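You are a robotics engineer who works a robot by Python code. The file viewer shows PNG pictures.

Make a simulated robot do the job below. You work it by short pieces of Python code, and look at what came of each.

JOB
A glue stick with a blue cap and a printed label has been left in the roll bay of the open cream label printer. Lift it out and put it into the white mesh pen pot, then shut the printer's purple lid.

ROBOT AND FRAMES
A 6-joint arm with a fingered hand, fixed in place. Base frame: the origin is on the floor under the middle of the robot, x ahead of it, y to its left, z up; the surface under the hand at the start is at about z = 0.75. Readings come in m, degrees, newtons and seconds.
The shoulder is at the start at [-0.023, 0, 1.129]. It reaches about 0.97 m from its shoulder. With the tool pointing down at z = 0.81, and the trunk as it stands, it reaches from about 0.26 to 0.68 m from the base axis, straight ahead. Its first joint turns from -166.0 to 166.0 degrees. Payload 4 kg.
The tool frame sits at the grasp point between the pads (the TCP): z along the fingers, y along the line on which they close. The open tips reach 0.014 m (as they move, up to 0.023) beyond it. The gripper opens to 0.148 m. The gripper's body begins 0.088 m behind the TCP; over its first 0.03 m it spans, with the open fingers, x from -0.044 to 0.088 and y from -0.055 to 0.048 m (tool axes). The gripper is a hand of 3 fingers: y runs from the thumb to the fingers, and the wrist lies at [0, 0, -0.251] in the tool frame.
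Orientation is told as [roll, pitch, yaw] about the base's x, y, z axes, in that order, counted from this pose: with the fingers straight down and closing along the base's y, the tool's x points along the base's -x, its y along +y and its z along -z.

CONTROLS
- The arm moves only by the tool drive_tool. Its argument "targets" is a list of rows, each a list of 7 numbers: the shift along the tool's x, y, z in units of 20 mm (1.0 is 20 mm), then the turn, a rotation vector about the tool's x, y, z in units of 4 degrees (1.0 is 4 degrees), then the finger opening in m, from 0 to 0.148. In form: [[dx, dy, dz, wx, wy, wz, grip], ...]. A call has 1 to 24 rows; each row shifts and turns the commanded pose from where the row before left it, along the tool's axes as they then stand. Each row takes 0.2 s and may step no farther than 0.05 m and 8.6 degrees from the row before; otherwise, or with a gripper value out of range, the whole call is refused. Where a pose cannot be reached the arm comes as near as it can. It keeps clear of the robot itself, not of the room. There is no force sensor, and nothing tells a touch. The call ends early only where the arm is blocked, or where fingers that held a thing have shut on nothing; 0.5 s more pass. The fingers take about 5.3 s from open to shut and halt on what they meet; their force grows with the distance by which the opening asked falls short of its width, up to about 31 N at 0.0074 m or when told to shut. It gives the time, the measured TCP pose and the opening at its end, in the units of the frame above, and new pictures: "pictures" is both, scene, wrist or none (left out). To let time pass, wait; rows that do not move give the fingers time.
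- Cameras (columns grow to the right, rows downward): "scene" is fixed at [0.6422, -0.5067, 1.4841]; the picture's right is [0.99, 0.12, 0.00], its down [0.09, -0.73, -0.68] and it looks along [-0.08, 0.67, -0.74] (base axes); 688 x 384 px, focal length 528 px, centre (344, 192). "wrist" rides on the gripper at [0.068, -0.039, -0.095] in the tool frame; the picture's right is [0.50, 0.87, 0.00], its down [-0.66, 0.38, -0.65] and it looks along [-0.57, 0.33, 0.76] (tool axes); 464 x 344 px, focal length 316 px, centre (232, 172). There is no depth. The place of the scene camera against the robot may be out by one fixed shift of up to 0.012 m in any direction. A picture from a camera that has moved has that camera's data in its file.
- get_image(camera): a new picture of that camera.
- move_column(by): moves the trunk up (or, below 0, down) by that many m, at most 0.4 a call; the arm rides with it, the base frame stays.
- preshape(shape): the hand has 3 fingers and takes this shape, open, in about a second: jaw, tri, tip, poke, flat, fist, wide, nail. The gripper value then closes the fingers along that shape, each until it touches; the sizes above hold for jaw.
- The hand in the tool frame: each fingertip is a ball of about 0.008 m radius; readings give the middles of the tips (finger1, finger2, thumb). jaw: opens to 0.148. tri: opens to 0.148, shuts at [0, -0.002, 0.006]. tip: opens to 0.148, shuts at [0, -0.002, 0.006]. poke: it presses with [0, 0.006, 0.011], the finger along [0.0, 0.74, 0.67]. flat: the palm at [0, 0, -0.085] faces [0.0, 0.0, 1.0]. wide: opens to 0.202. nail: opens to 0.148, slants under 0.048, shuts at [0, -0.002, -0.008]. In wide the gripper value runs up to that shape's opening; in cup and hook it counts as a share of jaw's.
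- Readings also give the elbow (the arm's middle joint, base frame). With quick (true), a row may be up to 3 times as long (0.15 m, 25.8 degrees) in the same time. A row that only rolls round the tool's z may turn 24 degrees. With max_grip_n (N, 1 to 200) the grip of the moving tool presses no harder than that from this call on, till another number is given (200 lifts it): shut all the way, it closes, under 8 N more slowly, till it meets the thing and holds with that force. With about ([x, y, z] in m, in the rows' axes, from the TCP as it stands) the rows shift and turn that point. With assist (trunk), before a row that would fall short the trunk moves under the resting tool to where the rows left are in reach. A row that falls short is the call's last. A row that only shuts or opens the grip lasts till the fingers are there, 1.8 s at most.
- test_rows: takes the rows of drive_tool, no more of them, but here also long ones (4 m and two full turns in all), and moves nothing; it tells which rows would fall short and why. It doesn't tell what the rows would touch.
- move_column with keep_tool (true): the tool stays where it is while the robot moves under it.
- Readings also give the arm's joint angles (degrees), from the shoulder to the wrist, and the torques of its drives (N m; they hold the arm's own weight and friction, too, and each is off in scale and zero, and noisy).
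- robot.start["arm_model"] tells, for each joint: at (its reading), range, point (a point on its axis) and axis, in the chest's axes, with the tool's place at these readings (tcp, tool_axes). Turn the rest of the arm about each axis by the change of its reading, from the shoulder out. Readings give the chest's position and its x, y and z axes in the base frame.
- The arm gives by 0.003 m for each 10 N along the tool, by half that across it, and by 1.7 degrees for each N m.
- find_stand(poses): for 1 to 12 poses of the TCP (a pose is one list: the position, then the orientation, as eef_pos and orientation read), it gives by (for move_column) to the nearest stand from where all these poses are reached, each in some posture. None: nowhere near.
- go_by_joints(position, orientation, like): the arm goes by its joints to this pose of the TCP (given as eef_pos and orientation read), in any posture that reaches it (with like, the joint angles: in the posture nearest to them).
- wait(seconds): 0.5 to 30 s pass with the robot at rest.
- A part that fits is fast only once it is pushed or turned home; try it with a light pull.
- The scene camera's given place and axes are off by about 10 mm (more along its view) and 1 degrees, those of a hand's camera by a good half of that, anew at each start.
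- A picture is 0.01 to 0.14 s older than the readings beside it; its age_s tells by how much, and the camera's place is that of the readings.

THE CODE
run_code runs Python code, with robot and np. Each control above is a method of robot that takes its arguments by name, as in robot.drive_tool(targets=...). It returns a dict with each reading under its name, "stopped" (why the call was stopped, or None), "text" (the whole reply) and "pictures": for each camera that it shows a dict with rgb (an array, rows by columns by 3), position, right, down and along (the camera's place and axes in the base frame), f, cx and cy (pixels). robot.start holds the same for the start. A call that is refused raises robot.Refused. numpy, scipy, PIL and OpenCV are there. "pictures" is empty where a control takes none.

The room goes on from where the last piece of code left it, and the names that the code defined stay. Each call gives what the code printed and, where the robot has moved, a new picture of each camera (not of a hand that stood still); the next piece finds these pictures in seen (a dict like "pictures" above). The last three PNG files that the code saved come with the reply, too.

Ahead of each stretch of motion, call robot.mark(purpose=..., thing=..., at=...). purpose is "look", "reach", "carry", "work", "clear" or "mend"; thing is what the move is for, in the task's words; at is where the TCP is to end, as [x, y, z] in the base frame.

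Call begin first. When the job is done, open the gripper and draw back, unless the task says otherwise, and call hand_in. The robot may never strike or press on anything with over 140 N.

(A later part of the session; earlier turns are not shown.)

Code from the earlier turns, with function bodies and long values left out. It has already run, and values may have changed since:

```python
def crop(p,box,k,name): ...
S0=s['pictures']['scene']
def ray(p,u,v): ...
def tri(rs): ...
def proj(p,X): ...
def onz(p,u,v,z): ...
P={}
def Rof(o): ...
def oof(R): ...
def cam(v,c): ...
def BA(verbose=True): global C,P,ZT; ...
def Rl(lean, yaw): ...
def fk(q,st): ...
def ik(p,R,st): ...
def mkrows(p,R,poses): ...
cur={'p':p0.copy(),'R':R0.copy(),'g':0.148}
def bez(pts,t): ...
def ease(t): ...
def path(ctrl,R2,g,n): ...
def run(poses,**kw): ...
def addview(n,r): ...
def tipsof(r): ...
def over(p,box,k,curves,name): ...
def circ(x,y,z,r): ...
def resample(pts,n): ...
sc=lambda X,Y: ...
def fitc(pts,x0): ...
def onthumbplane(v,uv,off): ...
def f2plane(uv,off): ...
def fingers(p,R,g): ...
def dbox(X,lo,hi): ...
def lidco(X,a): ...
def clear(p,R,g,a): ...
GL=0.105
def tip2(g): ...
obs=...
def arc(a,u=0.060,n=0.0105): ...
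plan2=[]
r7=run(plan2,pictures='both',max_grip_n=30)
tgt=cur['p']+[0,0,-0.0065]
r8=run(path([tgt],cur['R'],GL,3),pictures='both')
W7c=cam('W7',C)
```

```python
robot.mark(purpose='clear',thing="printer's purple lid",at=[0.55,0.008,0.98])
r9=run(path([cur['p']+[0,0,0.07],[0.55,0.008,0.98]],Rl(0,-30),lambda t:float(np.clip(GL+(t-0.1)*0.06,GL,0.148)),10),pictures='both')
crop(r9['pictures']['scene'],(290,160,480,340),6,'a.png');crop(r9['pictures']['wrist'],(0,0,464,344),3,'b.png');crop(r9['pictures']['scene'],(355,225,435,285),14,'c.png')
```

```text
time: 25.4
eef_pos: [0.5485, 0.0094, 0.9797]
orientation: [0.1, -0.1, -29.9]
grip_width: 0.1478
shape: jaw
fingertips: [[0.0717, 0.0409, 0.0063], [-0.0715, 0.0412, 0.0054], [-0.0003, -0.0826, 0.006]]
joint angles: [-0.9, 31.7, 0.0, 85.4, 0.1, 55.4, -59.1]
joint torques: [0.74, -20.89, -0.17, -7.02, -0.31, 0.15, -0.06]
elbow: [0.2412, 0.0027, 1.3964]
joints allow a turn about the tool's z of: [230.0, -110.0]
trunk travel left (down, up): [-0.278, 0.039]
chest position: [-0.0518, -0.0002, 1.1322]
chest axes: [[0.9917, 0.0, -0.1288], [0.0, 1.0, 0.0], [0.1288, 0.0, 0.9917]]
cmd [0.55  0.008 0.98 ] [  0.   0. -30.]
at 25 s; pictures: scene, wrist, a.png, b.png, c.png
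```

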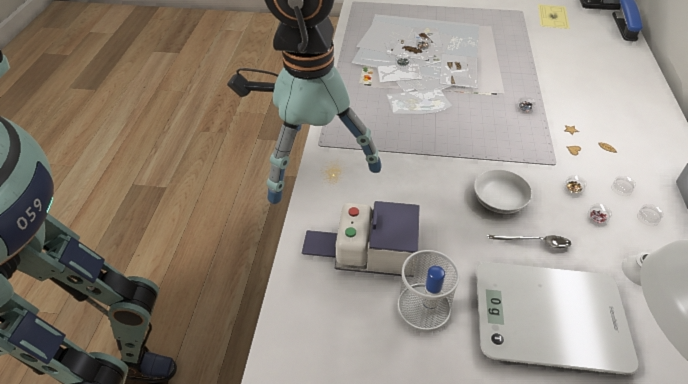

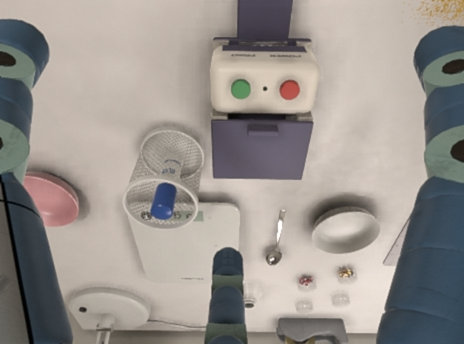

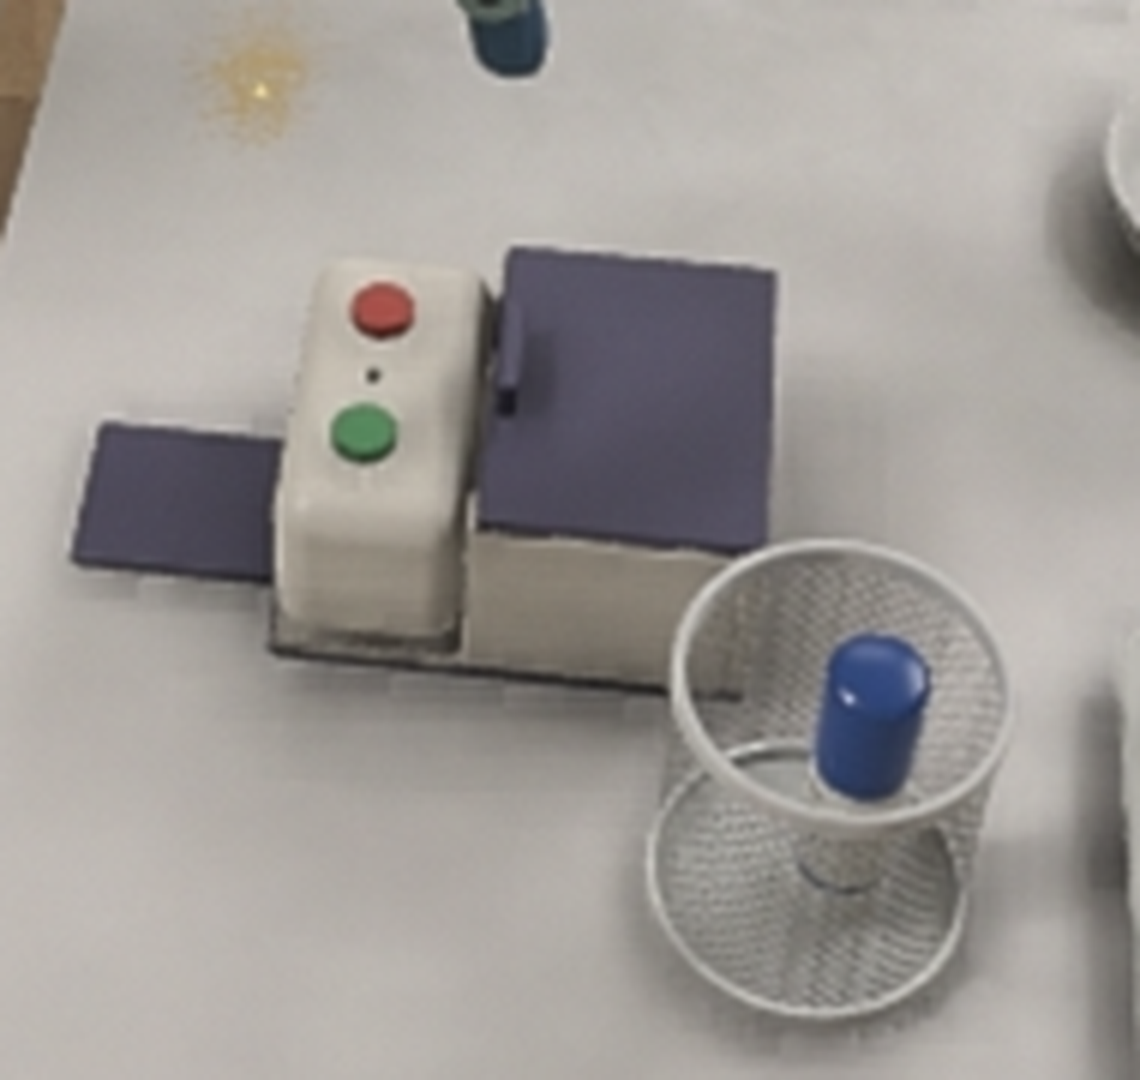

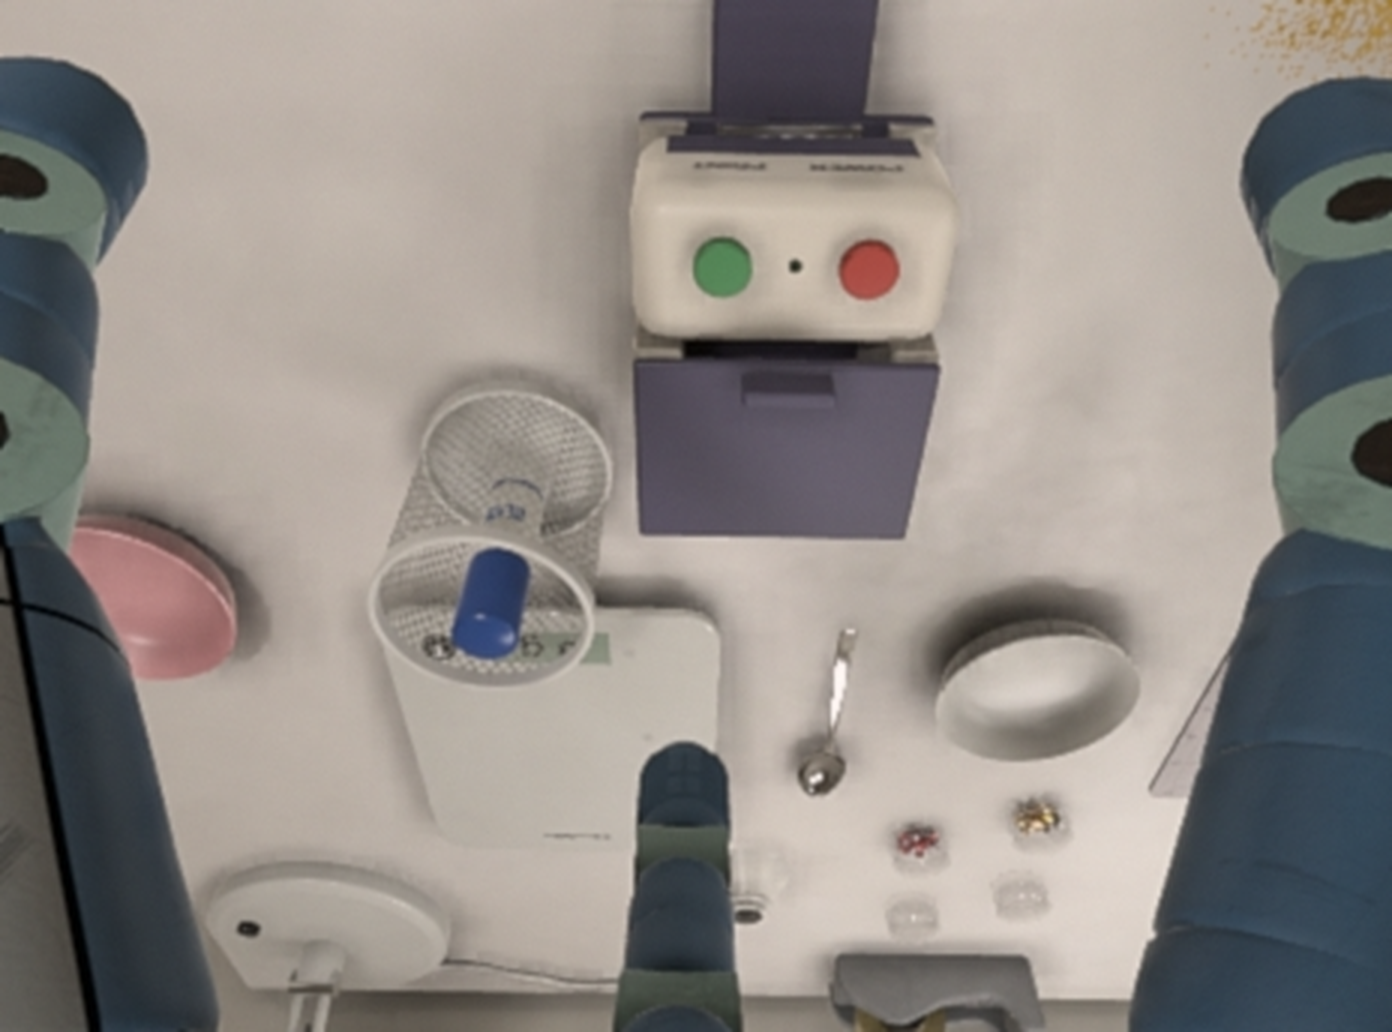

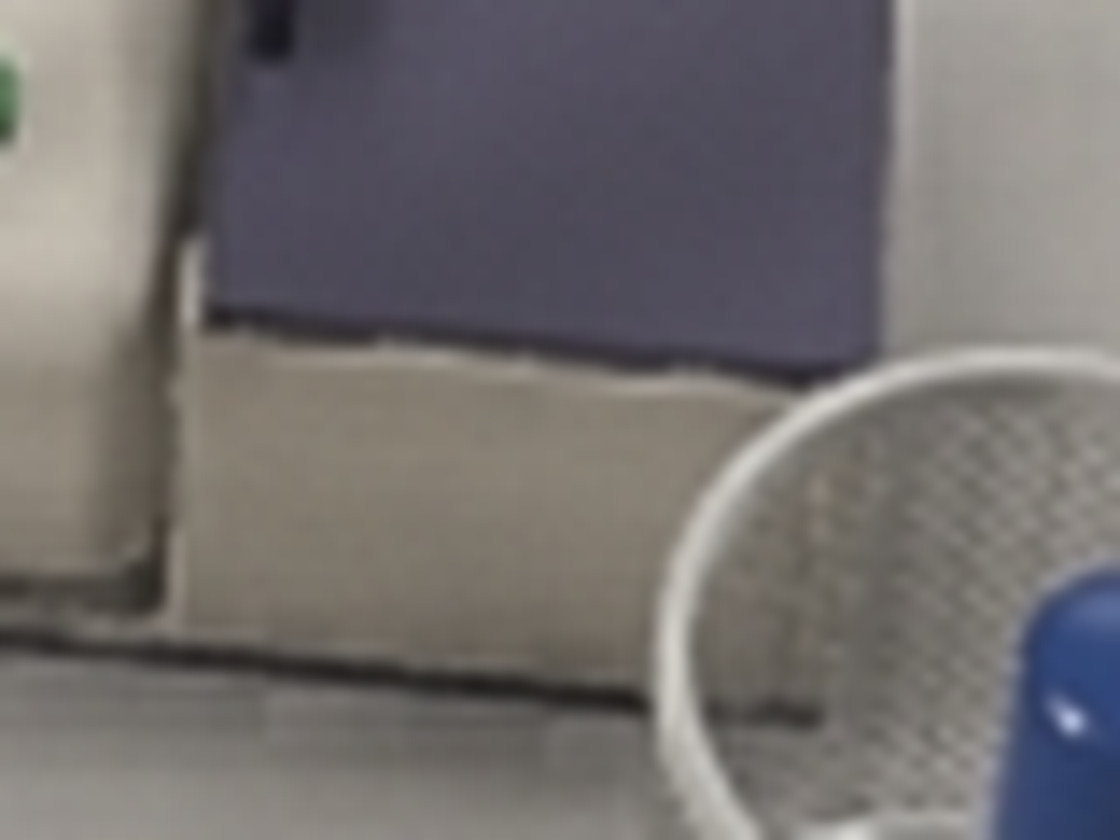

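Request:
hand_in()

```text
Handed in.
```

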